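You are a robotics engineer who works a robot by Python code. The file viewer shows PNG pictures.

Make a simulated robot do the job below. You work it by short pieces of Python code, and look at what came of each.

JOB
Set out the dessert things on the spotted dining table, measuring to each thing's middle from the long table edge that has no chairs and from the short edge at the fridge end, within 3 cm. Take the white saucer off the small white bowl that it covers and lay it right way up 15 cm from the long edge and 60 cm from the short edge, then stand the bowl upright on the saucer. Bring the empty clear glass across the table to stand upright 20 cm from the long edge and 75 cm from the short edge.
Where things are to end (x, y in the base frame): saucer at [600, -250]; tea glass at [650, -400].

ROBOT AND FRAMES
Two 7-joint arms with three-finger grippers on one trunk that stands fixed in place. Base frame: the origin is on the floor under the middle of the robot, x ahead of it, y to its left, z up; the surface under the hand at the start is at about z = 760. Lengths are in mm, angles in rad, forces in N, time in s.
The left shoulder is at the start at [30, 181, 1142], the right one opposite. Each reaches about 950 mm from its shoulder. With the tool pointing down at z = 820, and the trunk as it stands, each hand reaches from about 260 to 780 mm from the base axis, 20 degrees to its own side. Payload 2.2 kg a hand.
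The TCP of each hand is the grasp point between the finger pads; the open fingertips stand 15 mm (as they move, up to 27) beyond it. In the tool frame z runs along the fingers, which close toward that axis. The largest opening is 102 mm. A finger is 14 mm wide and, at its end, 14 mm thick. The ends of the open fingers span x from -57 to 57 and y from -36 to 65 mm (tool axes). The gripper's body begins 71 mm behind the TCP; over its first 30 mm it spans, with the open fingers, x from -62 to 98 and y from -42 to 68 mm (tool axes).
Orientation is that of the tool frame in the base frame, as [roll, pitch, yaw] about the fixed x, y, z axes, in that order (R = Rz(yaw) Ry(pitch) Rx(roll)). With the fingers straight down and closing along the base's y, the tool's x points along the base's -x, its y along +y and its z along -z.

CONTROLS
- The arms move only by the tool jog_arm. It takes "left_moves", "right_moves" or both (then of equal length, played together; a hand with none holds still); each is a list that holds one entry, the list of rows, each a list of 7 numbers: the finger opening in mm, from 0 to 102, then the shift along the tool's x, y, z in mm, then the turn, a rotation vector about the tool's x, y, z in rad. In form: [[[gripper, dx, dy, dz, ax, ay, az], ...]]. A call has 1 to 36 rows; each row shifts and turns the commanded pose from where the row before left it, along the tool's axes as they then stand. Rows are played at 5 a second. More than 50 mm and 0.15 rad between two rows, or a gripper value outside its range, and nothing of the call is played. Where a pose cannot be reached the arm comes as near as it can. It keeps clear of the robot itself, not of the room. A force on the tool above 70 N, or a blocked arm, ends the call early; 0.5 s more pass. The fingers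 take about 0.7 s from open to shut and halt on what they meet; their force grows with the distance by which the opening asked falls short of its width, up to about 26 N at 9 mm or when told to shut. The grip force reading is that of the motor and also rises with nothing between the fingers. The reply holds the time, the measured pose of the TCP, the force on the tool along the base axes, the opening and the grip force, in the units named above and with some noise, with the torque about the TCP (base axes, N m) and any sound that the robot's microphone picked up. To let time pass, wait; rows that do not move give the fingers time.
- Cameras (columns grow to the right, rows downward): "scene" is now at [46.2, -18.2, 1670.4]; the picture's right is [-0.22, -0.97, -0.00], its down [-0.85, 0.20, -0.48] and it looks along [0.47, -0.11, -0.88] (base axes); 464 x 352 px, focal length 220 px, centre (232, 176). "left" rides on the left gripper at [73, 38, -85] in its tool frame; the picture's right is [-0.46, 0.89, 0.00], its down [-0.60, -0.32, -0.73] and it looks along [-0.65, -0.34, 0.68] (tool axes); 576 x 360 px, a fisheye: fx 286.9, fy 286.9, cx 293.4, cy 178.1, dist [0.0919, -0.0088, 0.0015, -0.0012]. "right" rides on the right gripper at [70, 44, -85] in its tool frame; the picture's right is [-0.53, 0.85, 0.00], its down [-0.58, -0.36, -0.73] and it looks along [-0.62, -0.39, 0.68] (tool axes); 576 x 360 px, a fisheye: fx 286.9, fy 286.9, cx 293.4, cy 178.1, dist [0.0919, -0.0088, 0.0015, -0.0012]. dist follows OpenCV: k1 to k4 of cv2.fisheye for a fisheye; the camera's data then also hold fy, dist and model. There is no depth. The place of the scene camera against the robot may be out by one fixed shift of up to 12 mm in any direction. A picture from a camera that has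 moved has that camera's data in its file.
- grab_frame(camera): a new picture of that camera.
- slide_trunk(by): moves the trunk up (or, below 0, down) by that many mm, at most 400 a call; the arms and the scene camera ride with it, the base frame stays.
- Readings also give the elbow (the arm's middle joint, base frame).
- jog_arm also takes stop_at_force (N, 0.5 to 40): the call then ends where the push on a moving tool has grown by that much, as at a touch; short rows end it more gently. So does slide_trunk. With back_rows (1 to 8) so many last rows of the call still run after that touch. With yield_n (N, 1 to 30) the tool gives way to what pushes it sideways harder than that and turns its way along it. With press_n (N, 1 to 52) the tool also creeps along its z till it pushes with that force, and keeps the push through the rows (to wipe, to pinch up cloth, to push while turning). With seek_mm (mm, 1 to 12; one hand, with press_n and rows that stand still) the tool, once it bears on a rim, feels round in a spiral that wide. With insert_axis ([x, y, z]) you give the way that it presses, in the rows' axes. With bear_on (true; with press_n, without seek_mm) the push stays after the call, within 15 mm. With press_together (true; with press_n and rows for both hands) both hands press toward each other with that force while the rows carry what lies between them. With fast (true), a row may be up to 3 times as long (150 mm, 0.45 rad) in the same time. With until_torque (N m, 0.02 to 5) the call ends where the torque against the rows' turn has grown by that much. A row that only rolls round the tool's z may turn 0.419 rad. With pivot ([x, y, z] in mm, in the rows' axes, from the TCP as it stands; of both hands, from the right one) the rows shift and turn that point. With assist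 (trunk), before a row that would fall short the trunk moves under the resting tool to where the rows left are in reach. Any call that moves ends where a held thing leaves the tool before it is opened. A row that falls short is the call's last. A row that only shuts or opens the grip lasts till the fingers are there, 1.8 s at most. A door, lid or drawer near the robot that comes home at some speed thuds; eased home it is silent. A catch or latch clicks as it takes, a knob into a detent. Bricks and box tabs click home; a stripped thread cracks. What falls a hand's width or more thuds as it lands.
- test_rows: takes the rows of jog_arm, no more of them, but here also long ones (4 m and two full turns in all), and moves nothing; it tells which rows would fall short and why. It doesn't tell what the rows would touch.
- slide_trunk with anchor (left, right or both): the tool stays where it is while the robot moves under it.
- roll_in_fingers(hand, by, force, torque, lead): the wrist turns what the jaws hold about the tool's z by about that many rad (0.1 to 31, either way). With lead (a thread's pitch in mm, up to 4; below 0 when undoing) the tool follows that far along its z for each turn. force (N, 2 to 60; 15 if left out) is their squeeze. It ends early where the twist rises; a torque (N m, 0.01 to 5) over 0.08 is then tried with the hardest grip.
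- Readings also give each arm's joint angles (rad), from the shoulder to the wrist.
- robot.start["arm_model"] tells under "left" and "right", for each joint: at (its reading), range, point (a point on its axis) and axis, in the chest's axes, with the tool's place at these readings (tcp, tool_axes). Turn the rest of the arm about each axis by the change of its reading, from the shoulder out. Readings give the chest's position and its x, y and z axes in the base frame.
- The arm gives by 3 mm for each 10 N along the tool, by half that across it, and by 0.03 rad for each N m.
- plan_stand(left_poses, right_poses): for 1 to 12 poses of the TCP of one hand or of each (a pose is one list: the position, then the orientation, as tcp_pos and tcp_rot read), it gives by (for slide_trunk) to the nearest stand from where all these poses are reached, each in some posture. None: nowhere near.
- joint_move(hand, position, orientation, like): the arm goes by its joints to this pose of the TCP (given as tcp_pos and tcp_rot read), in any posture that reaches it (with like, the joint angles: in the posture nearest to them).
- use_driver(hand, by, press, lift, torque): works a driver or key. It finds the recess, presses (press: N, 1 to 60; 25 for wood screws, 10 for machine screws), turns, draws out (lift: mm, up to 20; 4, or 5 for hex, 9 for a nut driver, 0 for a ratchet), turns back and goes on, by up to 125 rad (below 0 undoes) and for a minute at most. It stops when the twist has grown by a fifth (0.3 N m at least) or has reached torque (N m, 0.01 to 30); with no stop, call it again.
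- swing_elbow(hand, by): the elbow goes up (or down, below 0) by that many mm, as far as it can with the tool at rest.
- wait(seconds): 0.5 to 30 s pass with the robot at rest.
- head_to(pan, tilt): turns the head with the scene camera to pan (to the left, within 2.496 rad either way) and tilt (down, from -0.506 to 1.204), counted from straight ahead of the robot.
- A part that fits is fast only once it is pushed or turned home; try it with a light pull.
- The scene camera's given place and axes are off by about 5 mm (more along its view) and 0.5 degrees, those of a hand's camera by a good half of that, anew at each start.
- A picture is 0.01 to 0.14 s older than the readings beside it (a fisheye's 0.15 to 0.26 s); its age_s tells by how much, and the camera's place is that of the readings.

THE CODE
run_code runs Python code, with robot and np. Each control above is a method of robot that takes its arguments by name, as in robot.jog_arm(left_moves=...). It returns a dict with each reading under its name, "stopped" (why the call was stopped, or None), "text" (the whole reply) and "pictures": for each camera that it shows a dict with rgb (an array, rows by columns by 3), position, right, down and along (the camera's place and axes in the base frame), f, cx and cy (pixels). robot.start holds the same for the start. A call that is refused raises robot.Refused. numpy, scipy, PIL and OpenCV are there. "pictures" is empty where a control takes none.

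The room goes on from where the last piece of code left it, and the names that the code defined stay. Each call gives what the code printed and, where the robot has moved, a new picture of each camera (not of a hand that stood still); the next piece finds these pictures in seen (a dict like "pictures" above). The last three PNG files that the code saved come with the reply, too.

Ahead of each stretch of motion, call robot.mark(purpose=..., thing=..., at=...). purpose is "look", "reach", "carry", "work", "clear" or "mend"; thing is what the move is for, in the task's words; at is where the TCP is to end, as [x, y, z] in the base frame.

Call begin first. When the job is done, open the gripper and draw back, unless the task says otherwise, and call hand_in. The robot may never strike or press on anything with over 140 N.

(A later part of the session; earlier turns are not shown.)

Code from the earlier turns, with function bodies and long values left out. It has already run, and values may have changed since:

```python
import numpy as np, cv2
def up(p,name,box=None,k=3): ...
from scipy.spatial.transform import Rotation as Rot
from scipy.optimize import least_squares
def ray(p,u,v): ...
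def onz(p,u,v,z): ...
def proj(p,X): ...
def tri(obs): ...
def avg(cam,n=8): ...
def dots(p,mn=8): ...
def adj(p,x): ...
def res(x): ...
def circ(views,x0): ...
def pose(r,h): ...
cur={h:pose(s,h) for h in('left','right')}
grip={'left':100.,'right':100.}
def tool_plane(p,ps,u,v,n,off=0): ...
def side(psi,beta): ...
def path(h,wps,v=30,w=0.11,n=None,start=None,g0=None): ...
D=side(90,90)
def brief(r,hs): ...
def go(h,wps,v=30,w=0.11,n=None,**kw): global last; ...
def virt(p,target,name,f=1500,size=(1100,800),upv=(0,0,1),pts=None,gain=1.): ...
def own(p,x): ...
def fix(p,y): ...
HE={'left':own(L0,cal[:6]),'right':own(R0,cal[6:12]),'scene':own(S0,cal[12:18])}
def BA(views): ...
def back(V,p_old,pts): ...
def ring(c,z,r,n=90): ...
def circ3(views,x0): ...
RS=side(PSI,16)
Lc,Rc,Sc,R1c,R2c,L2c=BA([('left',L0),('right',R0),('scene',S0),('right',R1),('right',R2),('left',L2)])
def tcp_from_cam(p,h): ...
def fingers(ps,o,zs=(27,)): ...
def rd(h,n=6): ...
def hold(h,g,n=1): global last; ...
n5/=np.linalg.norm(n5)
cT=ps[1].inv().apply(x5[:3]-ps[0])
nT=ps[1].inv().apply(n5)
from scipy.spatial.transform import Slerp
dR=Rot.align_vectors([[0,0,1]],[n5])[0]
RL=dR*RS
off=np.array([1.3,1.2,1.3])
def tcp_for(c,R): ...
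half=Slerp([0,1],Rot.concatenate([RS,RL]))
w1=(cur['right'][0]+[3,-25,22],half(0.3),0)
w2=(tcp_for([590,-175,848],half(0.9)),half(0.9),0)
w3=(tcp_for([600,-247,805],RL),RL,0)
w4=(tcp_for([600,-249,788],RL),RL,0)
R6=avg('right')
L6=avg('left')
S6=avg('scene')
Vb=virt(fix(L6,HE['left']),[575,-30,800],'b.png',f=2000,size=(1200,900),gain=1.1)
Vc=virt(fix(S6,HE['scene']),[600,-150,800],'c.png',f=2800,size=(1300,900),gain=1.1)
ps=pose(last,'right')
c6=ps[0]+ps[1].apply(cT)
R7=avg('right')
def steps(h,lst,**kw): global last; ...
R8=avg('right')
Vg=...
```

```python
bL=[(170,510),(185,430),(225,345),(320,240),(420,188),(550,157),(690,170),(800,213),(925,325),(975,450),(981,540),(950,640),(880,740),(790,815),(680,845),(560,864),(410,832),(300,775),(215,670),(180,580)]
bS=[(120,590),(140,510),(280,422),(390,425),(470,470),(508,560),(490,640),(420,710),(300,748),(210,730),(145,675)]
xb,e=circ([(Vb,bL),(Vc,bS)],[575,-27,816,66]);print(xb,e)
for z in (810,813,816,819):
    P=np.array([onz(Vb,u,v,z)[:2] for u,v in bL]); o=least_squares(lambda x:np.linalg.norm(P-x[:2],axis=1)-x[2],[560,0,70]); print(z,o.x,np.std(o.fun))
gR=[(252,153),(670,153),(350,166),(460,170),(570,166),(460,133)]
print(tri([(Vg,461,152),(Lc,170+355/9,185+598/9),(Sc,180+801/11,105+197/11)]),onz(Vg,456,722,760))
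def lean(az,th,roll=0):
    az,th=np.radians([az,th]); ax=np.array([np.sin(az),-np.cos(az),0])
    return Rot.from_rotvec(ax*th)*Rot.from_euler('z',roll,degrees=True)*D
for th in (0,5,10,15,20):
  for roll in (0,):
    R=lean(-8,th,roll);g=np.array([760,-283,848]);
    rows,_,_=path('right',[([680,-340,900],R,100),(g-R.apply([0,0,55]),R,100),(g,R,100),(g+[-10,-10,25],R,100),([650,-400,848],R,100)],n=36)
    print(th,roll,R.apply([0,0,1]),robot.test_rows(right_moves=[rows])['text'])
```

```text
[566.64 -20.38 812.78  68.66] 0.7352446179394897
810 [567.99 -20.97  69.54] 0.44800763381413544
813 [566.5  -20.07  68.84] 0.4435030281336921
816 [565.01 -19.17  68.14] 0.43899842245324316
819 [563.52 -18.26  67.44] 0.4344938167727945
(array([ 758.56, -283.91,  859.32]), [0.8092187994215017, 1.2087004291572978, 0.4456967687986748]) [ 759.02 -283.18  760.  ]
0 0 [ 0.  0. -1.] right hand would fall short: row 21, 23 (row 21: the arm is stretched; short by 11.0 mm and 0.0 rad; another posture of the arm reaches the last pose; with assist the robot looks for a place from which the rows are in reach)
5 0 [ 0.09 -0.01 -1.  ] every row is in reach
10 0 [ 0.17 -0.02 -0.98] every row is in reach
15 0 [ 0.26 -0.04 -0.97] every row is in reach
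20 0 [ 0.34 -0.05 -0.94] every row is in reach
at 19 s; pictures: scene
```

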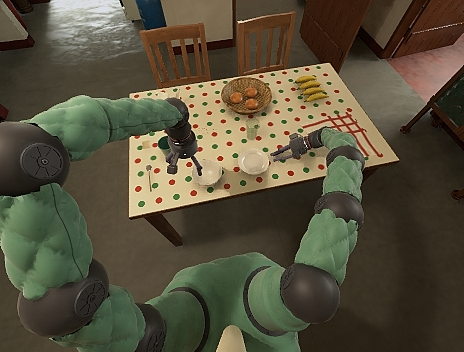

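```python
RG=lean(-8,7); GL=np.array([759,-283.3,860.5])
Rm=Slerp([0,1],Rot.concatenate([RL,RG]))
cl=np.array([635,-400,885.])
robot.mark(purpose='clear',thing='white saucer',at=cl.tolist())
r=go('right',[([604,-385,830],Rm(0.2),35),(cl,Rm(0.55),70)],v=28,w=0.1)
CB=np.array([566,-19.8,814.]); RB=lean(-90,19)
gB=CB+[0,67,0]-RB.apply([0,2.5,2]);print(gB,RB.as_matrix())
pre=gB+RB.apply([0,-6,-48])
eB=gB+[33.5,-229,4]
rows,_,_=path('left',[(pre,RB,42),(gB,RB,42),(gB+[0,0,40],RB,0),(eB+[0,0,40],RB,0),(eB,RB,0)],n=36)
print(robot.test_rows(left_moves=[rows])['text'])
robot.mark(purpose='reach',thing='small white bowl',at=gB.tolist())
r=go('left',[(pre,RB,44)])
L9=avg('left');R9=avg('right')
pts=ring(CB,814,68.5)
V9=virt(fix(L9,HE['left']),CB,'a.png',f=1100,size=(1200,900),gain=1.1,pts=pts)
```

```text
t 22.6 stopped None
right [634.6, -399.2, 887.5] [2.698, 0.066, 3.034] F [0.8, 0.4, -0.1] T [-0.01, -0.02, -0.01] open 68.9 gf 0.0 cmd [ 635. -400.  885.]
[566.    45.49 816.7 ] [[-1.    0.    0.  ]
 [ 0.    0.95 -0.33]
 [-0.   -0.33 -0.95]]
every row is in reach
t 26.0 stopped None
left [564.6, 57.9, 863.0] [-2.808, 0.0, -3.138] F [0.0, -0.6, 0.3] T [0.01, -0.01, 0.01] open 43.2 gf 0.1 cmd [566.    55.44 864.04]
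at 26 s; pictures: scene, right, left, a.png
```

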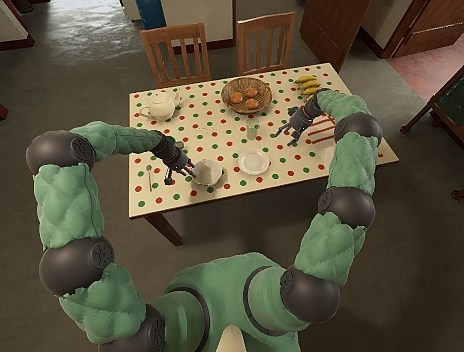

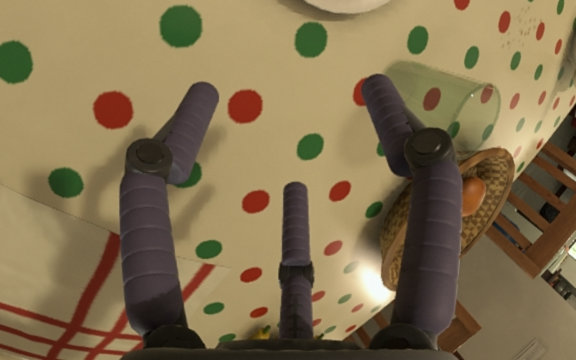

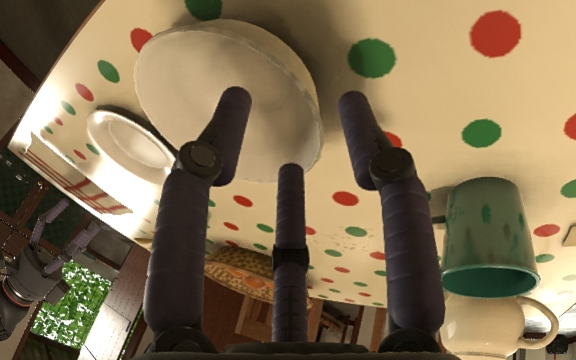

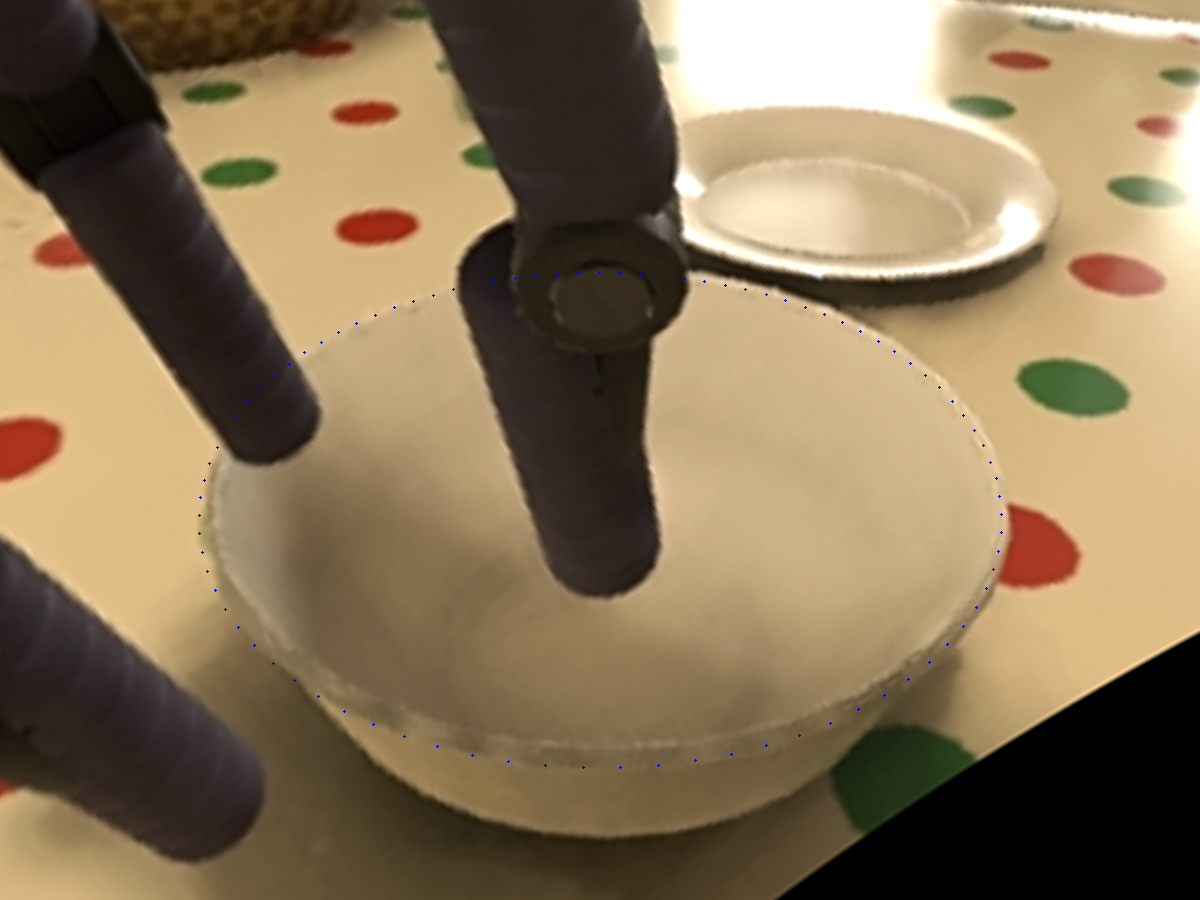

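```python
g=gB+[0.5,-1.5,0.5]
r=go('left',[(g+RB.apply([0,-5,-14]),RB,40),(g,RB,30)],v=14)
r=hold('left',0,2);print(r['left_mean force'])
L10=avg('left')
V10=virt(fix(L10,HE['left']),CB+[0,15,0],'a.png',f=900,size=(1200,900),gain=1.1,pts=pts)
```

```text
t 27.7 stopped None
left [565.2, 44.5, 819.7] [-2.809, 0.003, -3.139] F [0.2, -0.5, 1.1] T [-0.01, -0.02, 0.0] open 27.4 gf 0.0 cmd [566.5   43.99 817.2 ]
t 28.6 stopped None
left [564.0, 45.4, 817.5] [-2.812, 0.003, -3.141] F [-0.5, 0.1, 0.1] T [0.07, 0.03, -0.04] open 7.9 gf 25.9 cmd [566.5   43.99 817.2 ]
[0.08, -0.29, -0.07]
at 29 s; pictures: scene, left, a.png
```

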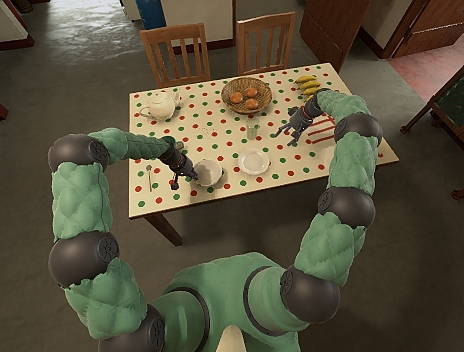

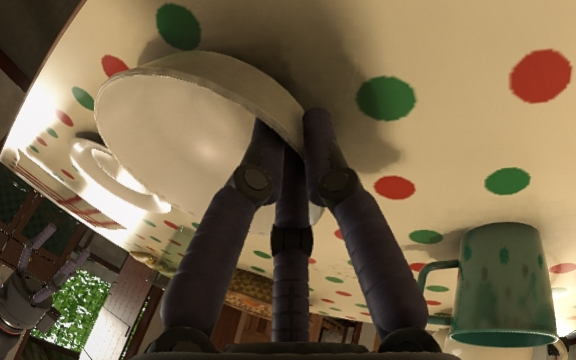

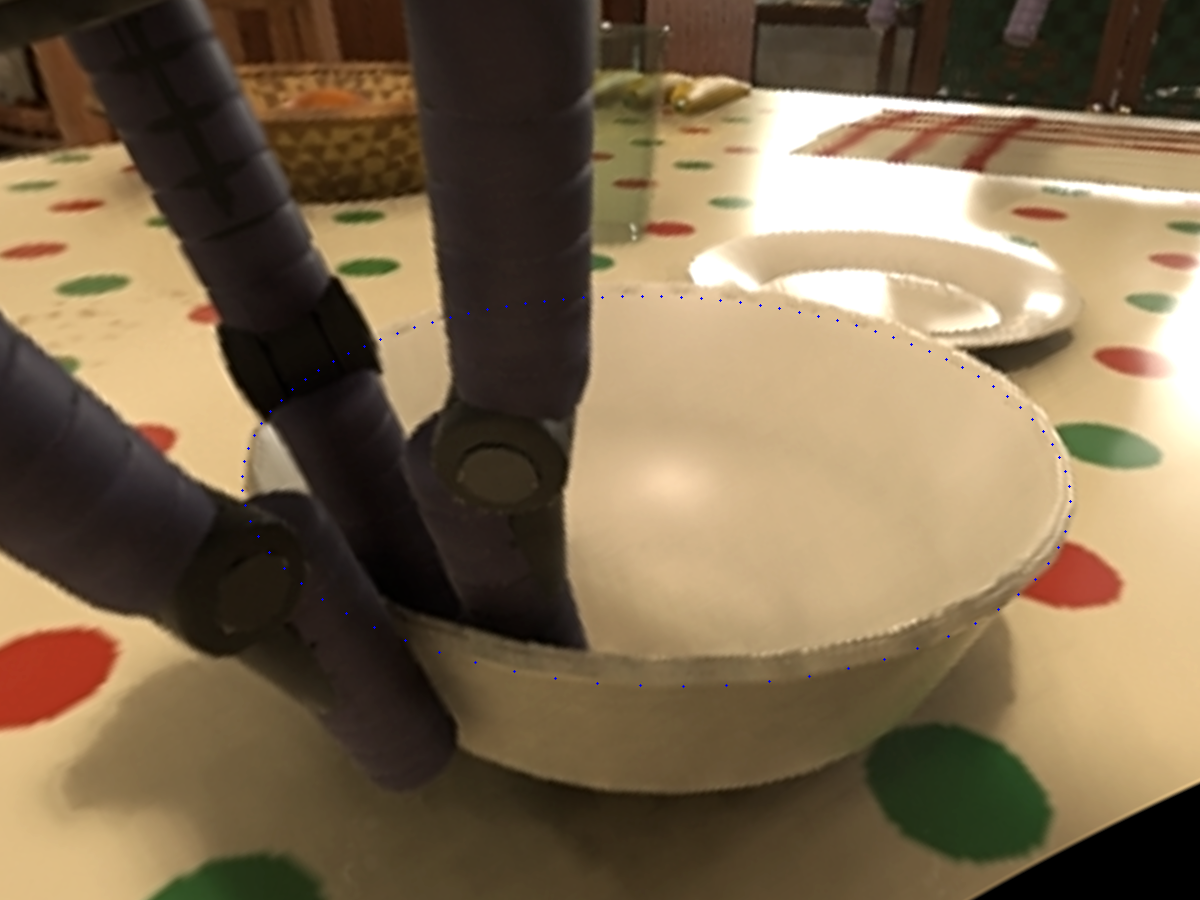

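```python
p=cur['left'][0].copy(); sh=np.array([33.5,-229,0])
robot.mark(purpose='carry',thing='small white bowl',at=(p+sh+[0,0,4]).tolist())
r=go('left',[(p+sh*0.06+[0,0,26],RB,0),(p+sh*0.45+[0,0,46],RB,0),(p+sh*0.92+[0,0,36],RB,0),(p+sh+[0,0,19],RB,0)],v=22)
L11=avg('left');S11=avg('scene');R11=avg('right')
pts=np.vstack([ring(CB+sh,833,68.5),ring(c6,776,75.2)])
V11=virt(fix(L11,HE['left']),CB+sh+[0,15,19],'a.png',f=900,size=(1200,900),gain=1.1,pts=pts)
VS=virt(fix(S11,HE['scene']),[600,-250,800],'b.png',f=3200,size=(1000,800),gain=1.1,pts=pts)
VR=virt(fix(R11,HE['right']),[620,-280,790],'c.png',f=900,size=(1000,800),gain=1.1,pts=pts)
```

```text
t 32.5 stopped None
left [599.8, -183.9, 836.3] [-2.807, 0.001, -3.141] F [-0.9, -0.5, -0.8] T [0.06, 0.05, 0.01] open 7.9 gf 25.7 cmd [ 600.   -185.01  836.2 ]
at 32 s; pictures: scene, left, a.png, b.png, c.png
```

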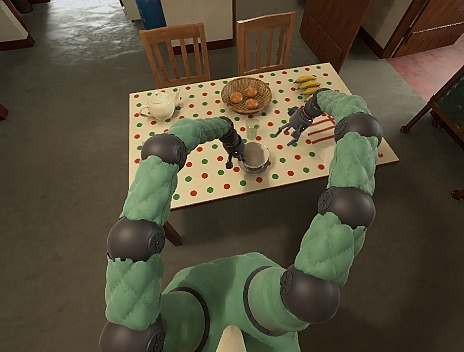

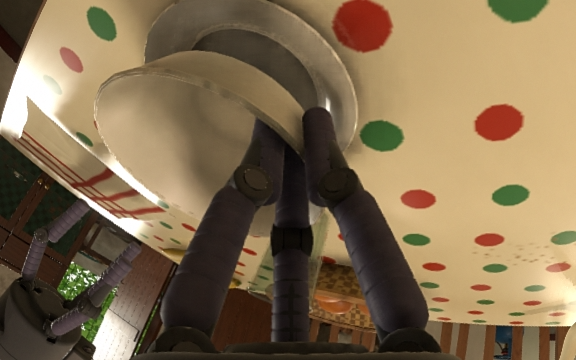

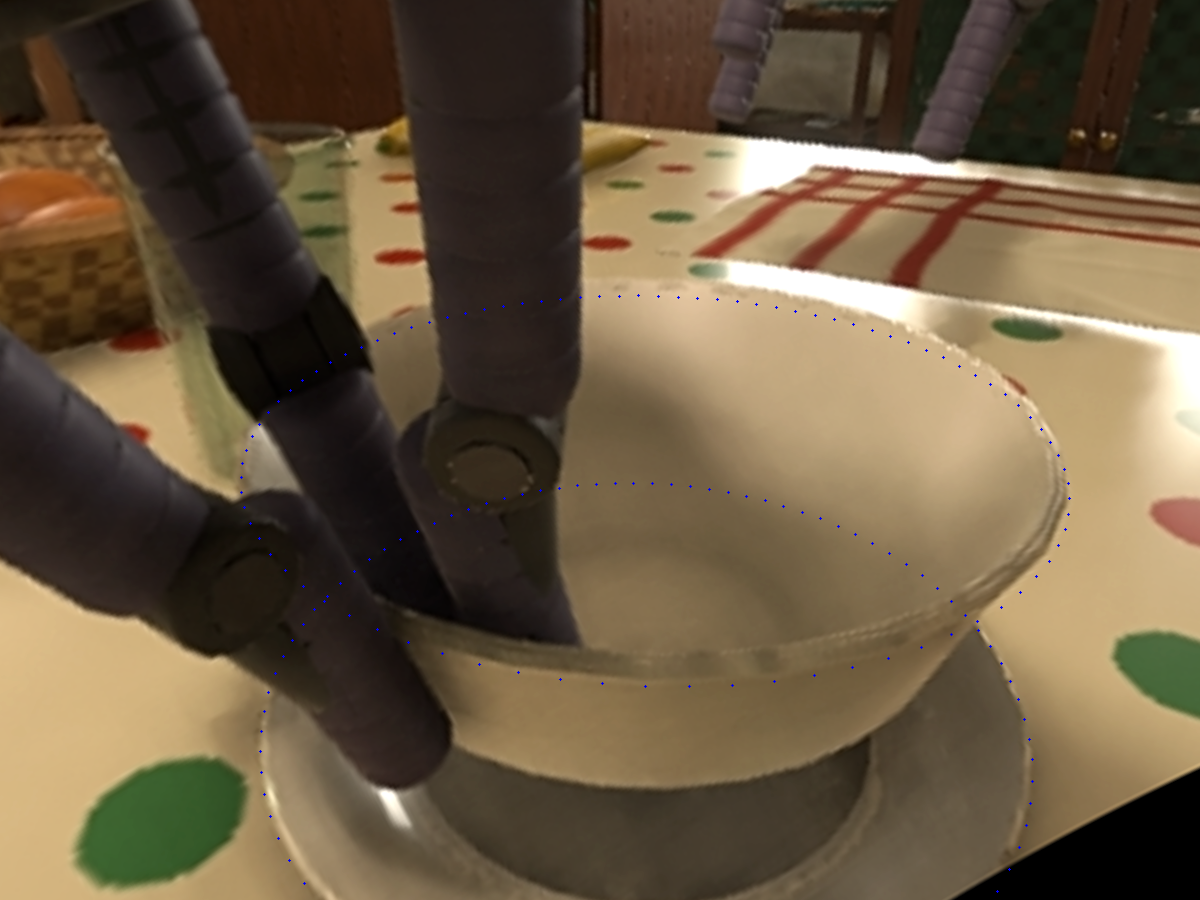

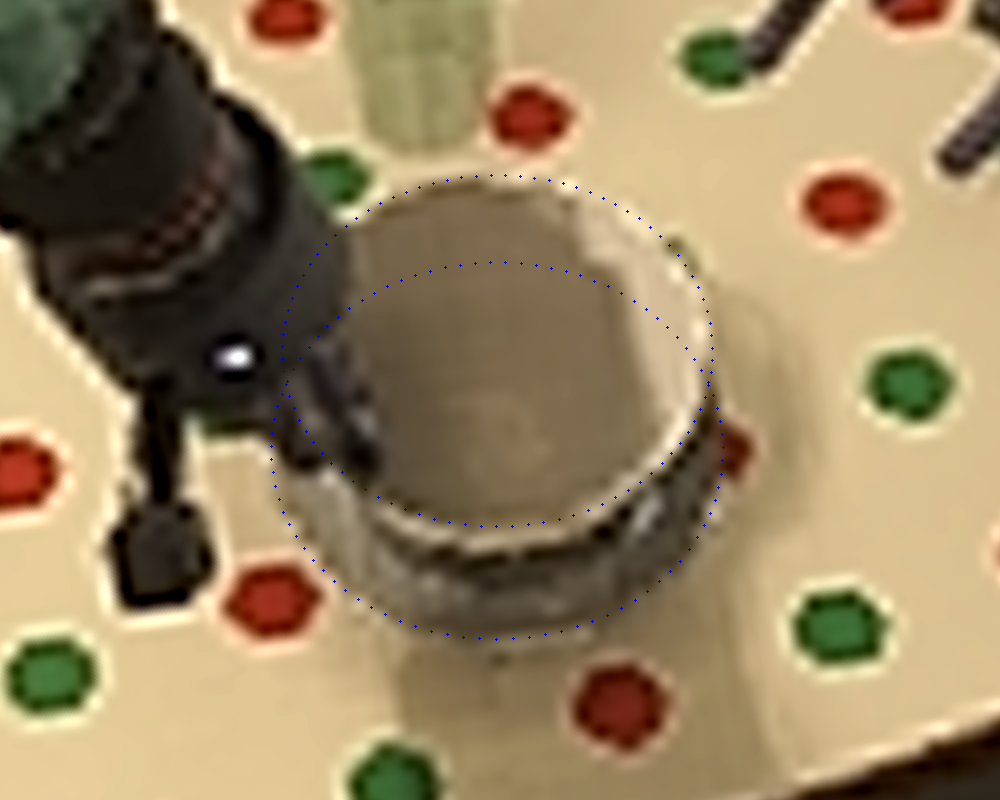

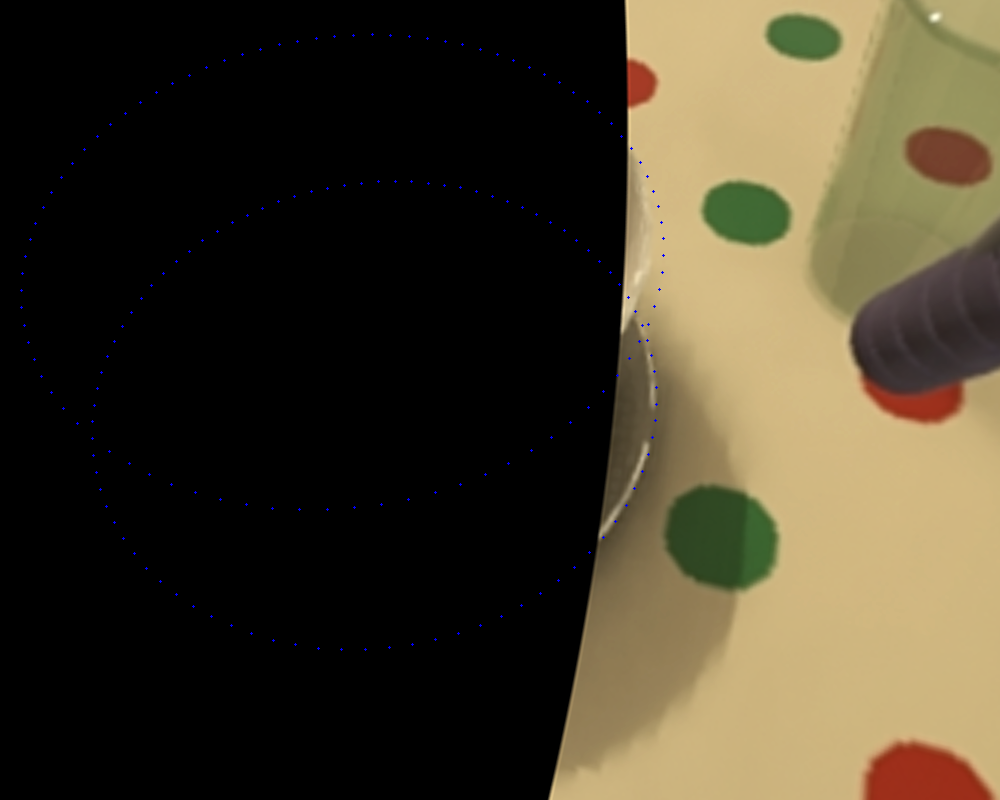

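```python
r=go('left',[(cur['left'][0]+[0,-0.5,-20],RB,0)],n=11,stop_at_force=3)
L12=avg('left')
dz=last['left_tcp_pos'][2]-817.5;print(dz)
pts=np.vstack([ring(CB+sh,814+dz,68.5),ring(c6,776,75.2)])
V11=virt(fix(L12,HE['left']),CB+sh+[0,15,0],'a.png',f=900,size=(1200,900),gain=1.1,pts=pts)
```

```text
t 35.0 stopped stopped in row 10 (left hand): the force on the tool changed by as much as was asked; the commanded pose now lies on the row's line, as far along as the tool got
left [599.5, -183.1, 820.1] [-2.805, 0.001, -3.141] F [-0.6, 0.2, 1.3] T [-0.02, 0.0, 0.02] open 7.9 gf 25.9 cmd [ 599.5 -183.1  820.1]
2.6000000000000227
at 35 s; pictures: scene, left, a.png
```

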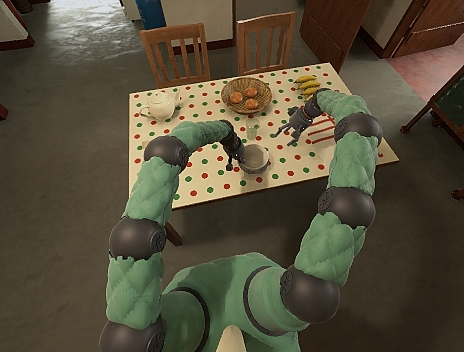

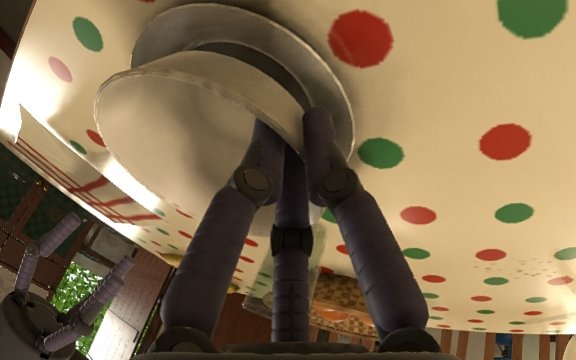

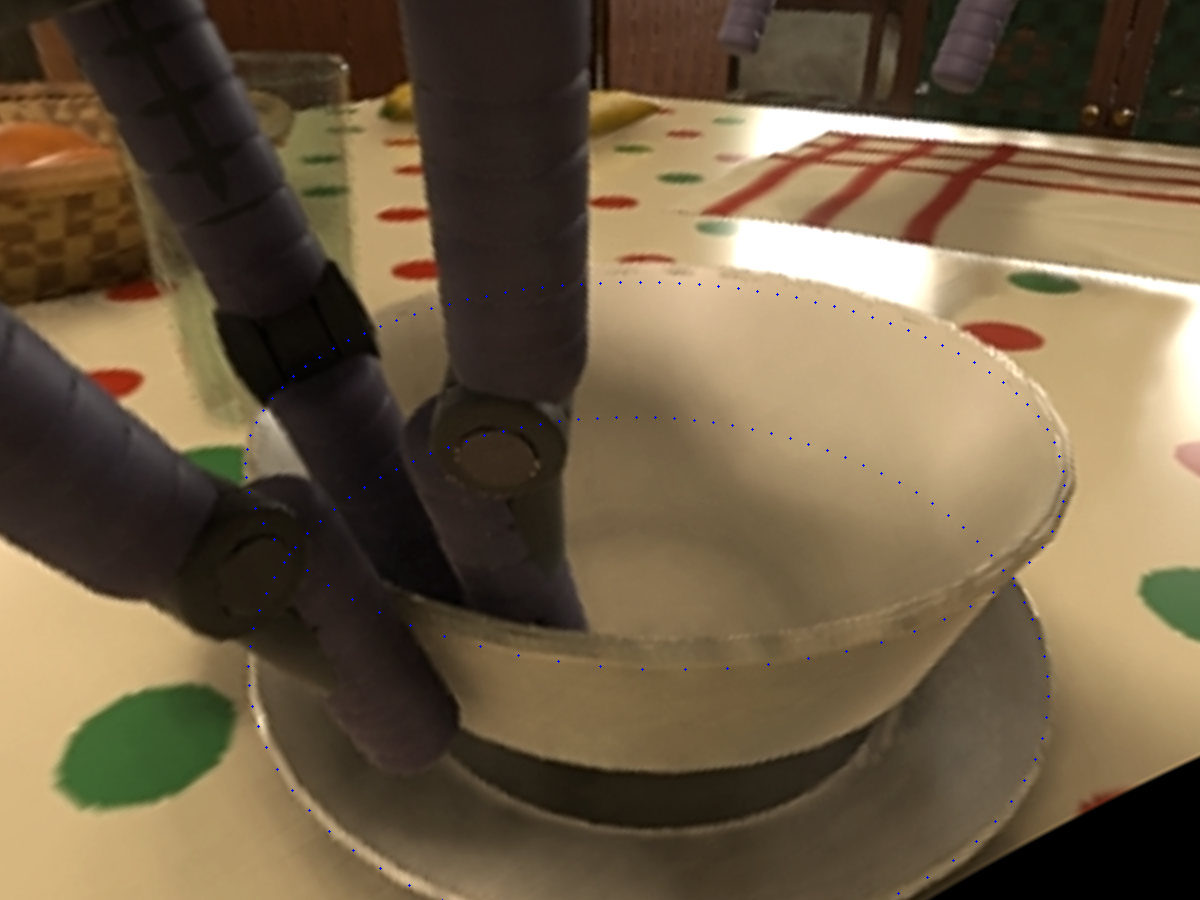

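```python
cur['left']=(np.array([600,-185.4,819.5]),RB); p=cur['left'][0].copy()
home=np.array([535,-40,965.])
robot.mark(purpose='clear',thing='small white bowl',at=home.tolist())
r=hold('left',30,1)
r=go('left',[(p+RB.apply([0,-3,-15]),RB,32),(p+RB.apply([0,-3,-50]),RB,34),(home,RB,90)],v=26)
gG=GL+RG.apply([0,0,6]); pre=gG+RG.apply([0,0,-52])
robot.mark(purpose='reach',thing='empty clear glass',at=gG.tolist())
wps=[([680,-358,912],Rm(0.85),88),(pre,RG,92)]
rows,_,_=path('right',wps+[(gG,RG,92)]);print(robot.test_rows(right_moves=[rows])['text'])
r=go('right',wps,v=24,w=0.09)
R13=avg('right');L13=avg('left')
pts=np.vstack([ring(GL,860.5,34,40),ring(GL,760,25.5,30)])
V13=virt(fix(R13,HE['right']),GL-[0,0,15],'a.png',f=1000,size=(1100,900),gain=1.1,pts=pts)
VL13=virt(fix(L13,HE['left']),[690,-270,830],'b.png',f=1600,size=(1300,800),gain=1.1,pts=pts)
```

```text
t 35.9 stopped None
left [598.8, -184.0, 819.7] [-2.807, -0.001, -3.141] F [0.1, -0.5, -0.3] T [-0.01, 0.02, -0.01] open 28.0 gf 0.0 cmd [ 600.  -185.4  819.5]
t 38.9 stopped None
left [533.6, -39.0, 966.4] [-2.805, 0.002, -3.141] F [-0.1, 0.2, -0.2] T [-0.02, 0.0, -0.03] open 86.2 gf 0.2 cmd [535. -40. 965.]
every row is in reach
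t 42.6 stopped None
right [752.6, -280.0, 907.5] [-3.123, 0.118, 3.14] F [-0.6, 0.2, 0.8] T [-0.01, -0.02, -0.03] open 90.8 gf 0.1 cmd [ 753.45 -282.52  906.16]
at 43 s; pictures: scene, right, left, a.png, b.png
```

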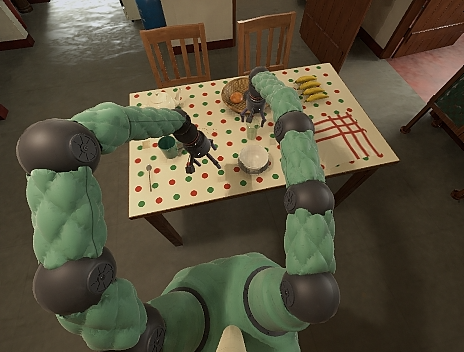

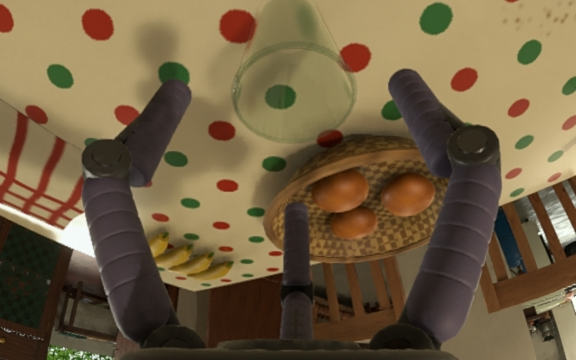

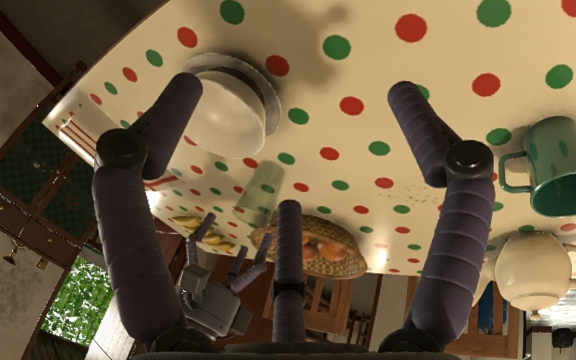

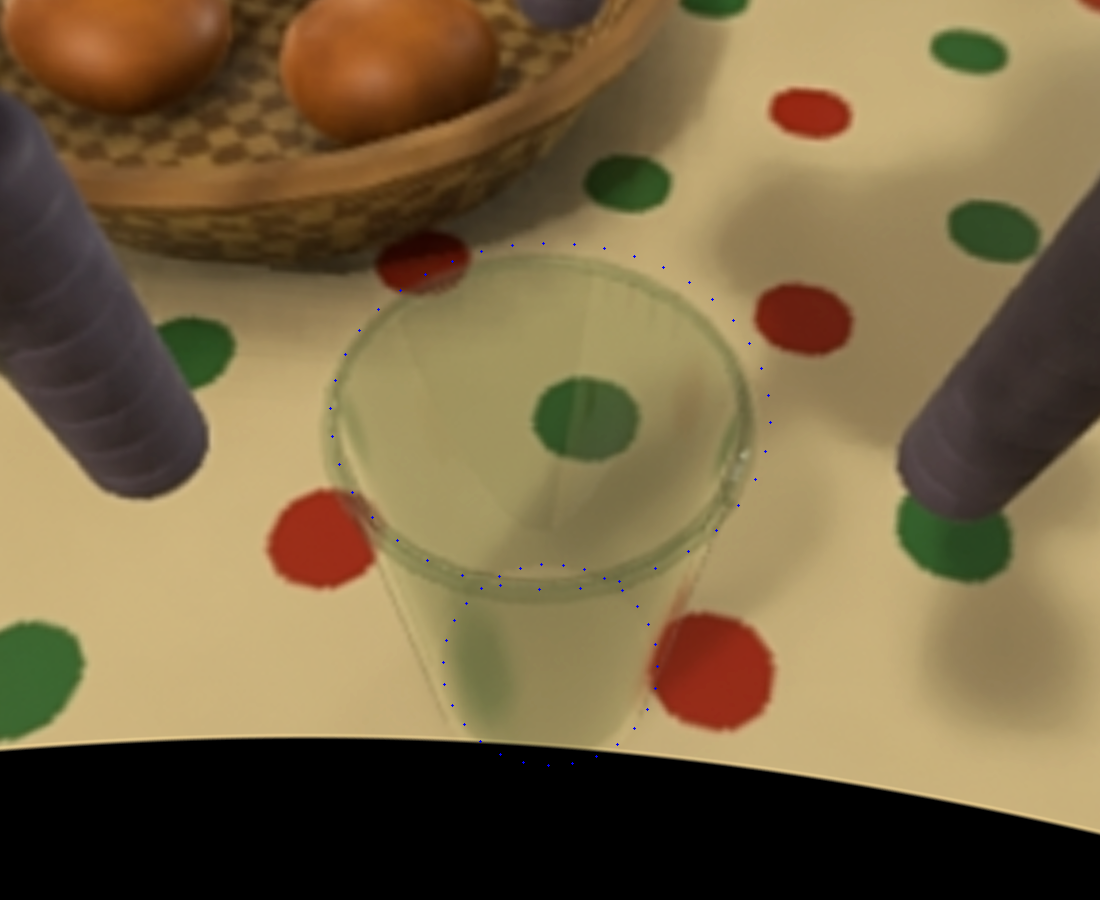

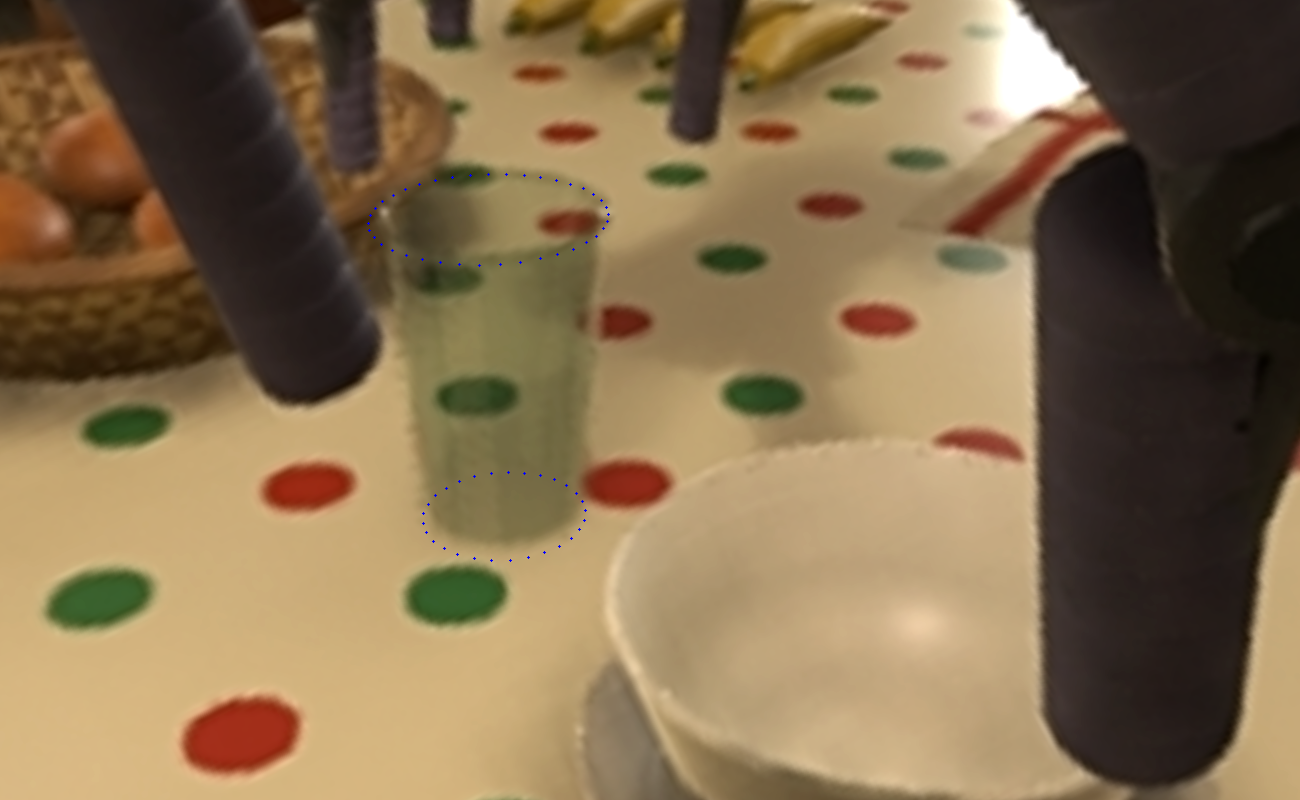

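```python
r=go('right',[(gG+[-0.3,0,-2],RG,86)],v=16)
r=hold('right',56,2);print(r['right_mean force'])
R14=avg('right');L14=avg('left')
V13=virt(fix(R14,HE['right']),GL-[0,0,15],'a.png',f=800,size=(1100,800),gain=1.1,pts=pts)
VL13=virt(fix(L14,HE['left']),[740,-280,830],'b.png',f=1800,size=(900,800),gain=1.1,pts=pts)
```

```text
t 44.6 stopped None
right [761.1, -282.1, 854.5] [-3.124, 0.121, 3.139] F [0.0, 0.1, 1.2] T [-0.01, 0.02, 0.0] open 84.7 gf 0.1 cmd [ 759.42 -283.4   852.54]
t 45.8 stopped None
right [761.0, -282.3, 854.4] [-3.12, 0.122, -3.141] F [-0.8, -0.2, -0.3] T [-0.14, 0.07, 0.03] open 60.5 gf 17.1 cmd [ 759.42 -283.4   852.54]
[-0.07, 0.09, 0.32]
at 46 s; pictures: scene, right, a.png, b.png
```

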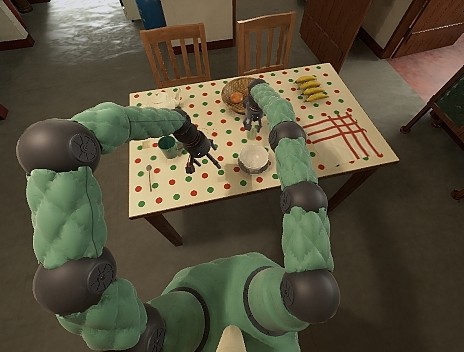

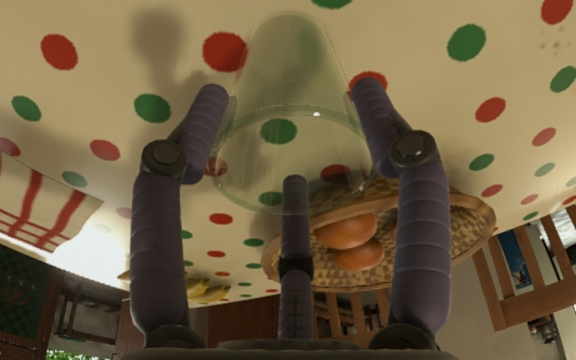

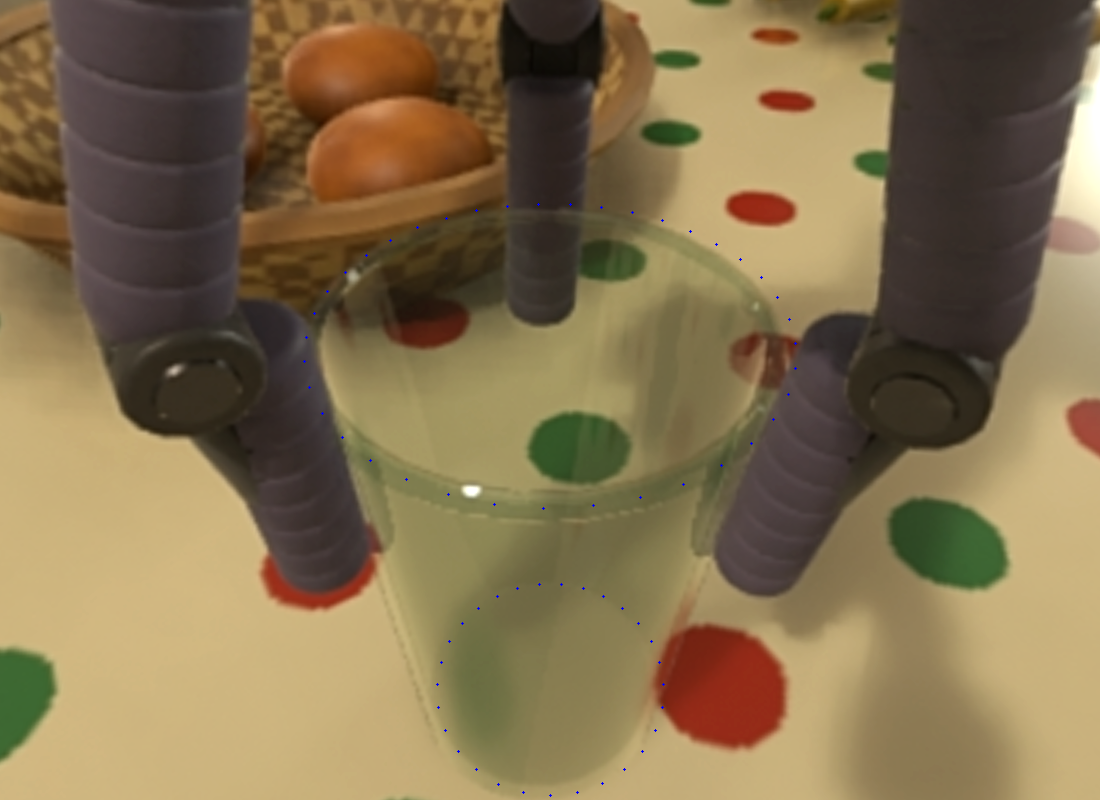

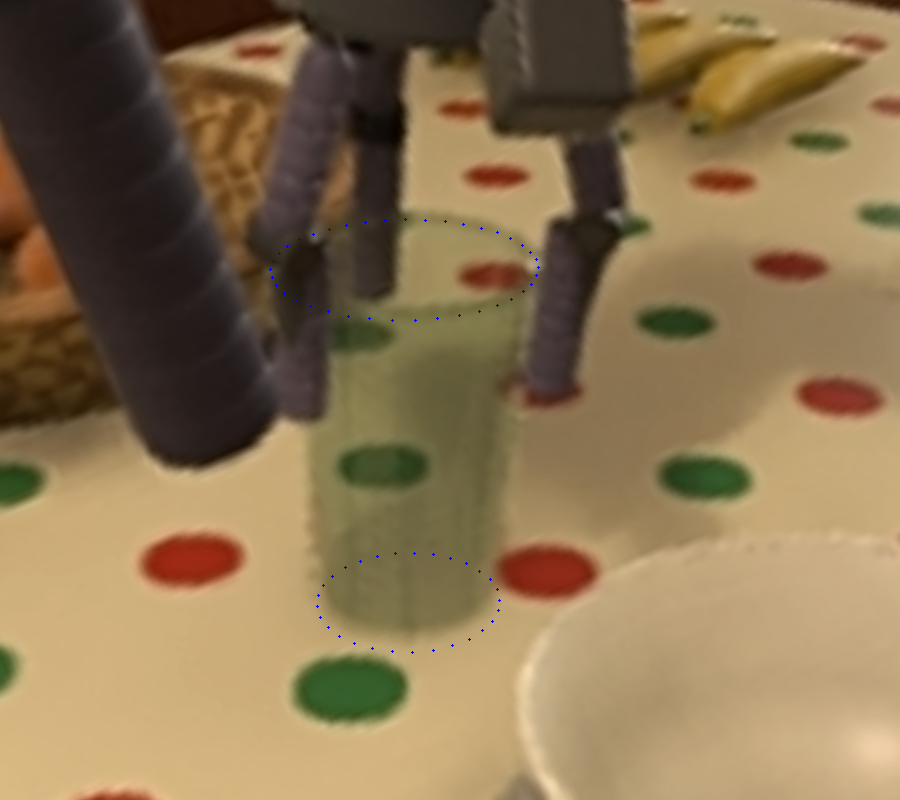

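```python
p=cur['right'][0].copy(); shg=np.array([650-758.7,-400+282.5,0])
robot.mark(purpose='carry',thing='empty clear glass',at=(p+shg).tolist())
r=go('right',[(p+[-6,-8,20],RG,56),(p+[-45,-66,32],RG,56),(p+shg+[6,5,22],RG,56),(p+shg+[0,0,9],RG,56)],v=18)
R15=avg('right');L15=avg('left')
G2=np.array([650,-400,0.])
pts=np.vstack([ring(G2,869.5,34,40),ring(G2,769,24,30)])
V13=virt(fix(R15,HE['right']),G2+[0,0,850],'a.png',f=800,size=(1100,850),gain=1.1,pts=pts)
VL13=virt(fix(L15,HE['left']),G2+[0,0,830],'b.png',f=2000,size=(900,800),gain=1.1,pts=pts)
```

```text
t 50.1 stopped None
right [652.2, -399.8, 863.2] [-3.124, 0.123, 3.14] F [-0.8, -0.8, -1.3] T [-0.01, 0.03, 0.0] open 60.0 gf 16.3 cmd [ 650.72 -400.9   861.54]
at 50 s; pictures: scene, right, a.png, b.png
```

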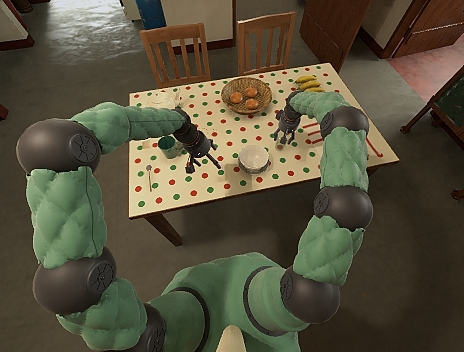

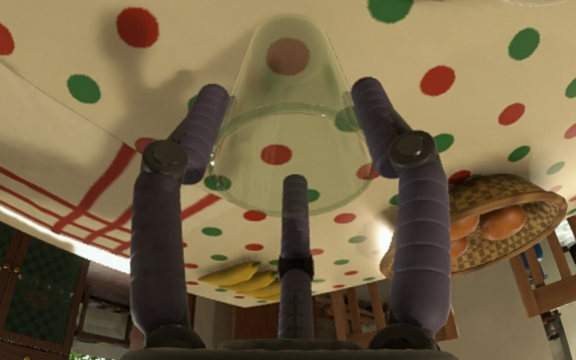

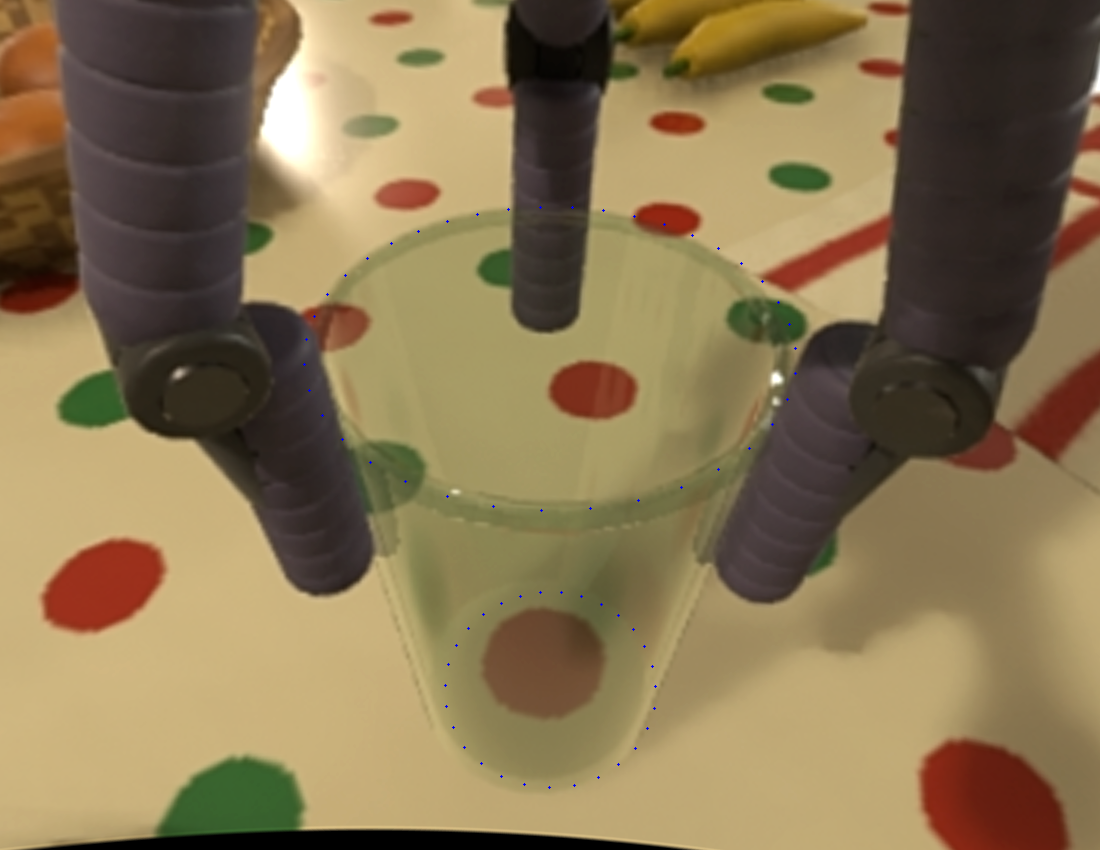

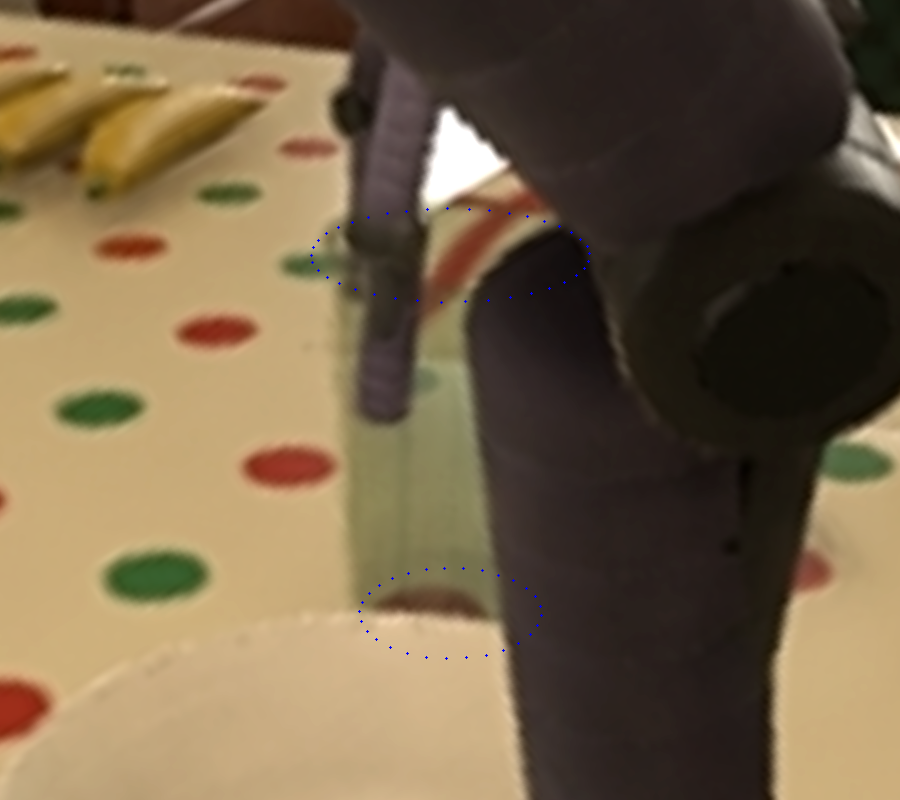

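```python
r=go('right',[(cur['right'][0]+[0,0,-14],RG,56)],n=9,stop_at_force=3)
if r['stopped'] and r['right_tcp_pos'][2]<857.5:
    hr=np.array([555,-405,1000.]); p=cur['right'][0].copy()
    robot.mark(purpose='clear',thing='empty clear glass',at=hr.tolist())
    r=hold('right',90,1)
    r=go('right',[(p+[-2,0,52],RG,90),(hr,RG,90)],v=22)
R16=avg('right');L16=avg('left');S16=avg('scene')
pts=np.vstack([ring(G2,860.5,34,40),ring(G2,760,24,30),ring([600,-250],776,75.2),ring([600,-250],817.5,68.5)])
V13=virt(fix(R16,HE['right']),G2+[0,30,800],'a.png',f=1200,size=(1200,800),gain=1.1,pts=pts)
VL13=virt(fix(L16,HE['left']),[620,-290,800],'b.png',f=1700,size=(1100,800),gain=1.1,pts=pts)
VS=virt(fix(S16,HE['scene']),[620,-320,800],'c.png',f=2800,size=(1200,800),gain=1.1,pts=pts)
```

```text
t 52.4 stopped stopped in row 9 (right hand): the force on the tool changed by as much as was asked; the commanded pose now lies on the row's line, as far along as the tool got
right [651.0, -399.6, 854.4] [-3.124, 0.122, 3.14] F [-0.8, 0.6, 0.9] T [-0.01, 0.07, -0.02] open 60.0 gf 16.1 cmd [ 651.  -399.6  854.4]
t 53.2 stopped None
right [651.4, -399.2, 854.4] [-3.125, 0.119, 3.14] F [0.3, -0.4, -0.2] T [0.01, -0.02, 0.02] open 88.1 gf 0.0 cmd [ 651.  -399.6  854.4]
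t 56.3 stopped None
right [554.6, -405.3, 999.8] [-3.125, 0.119, 3.14] F [-0.8, -0.2, -0.3] T [-0.01, -0.01, -0.04] open 88.1 gf 0.1 cmd [ 555. -405. 1000.]
at 56 s; pictures: scene, right, a.png, b.png, c.png
```

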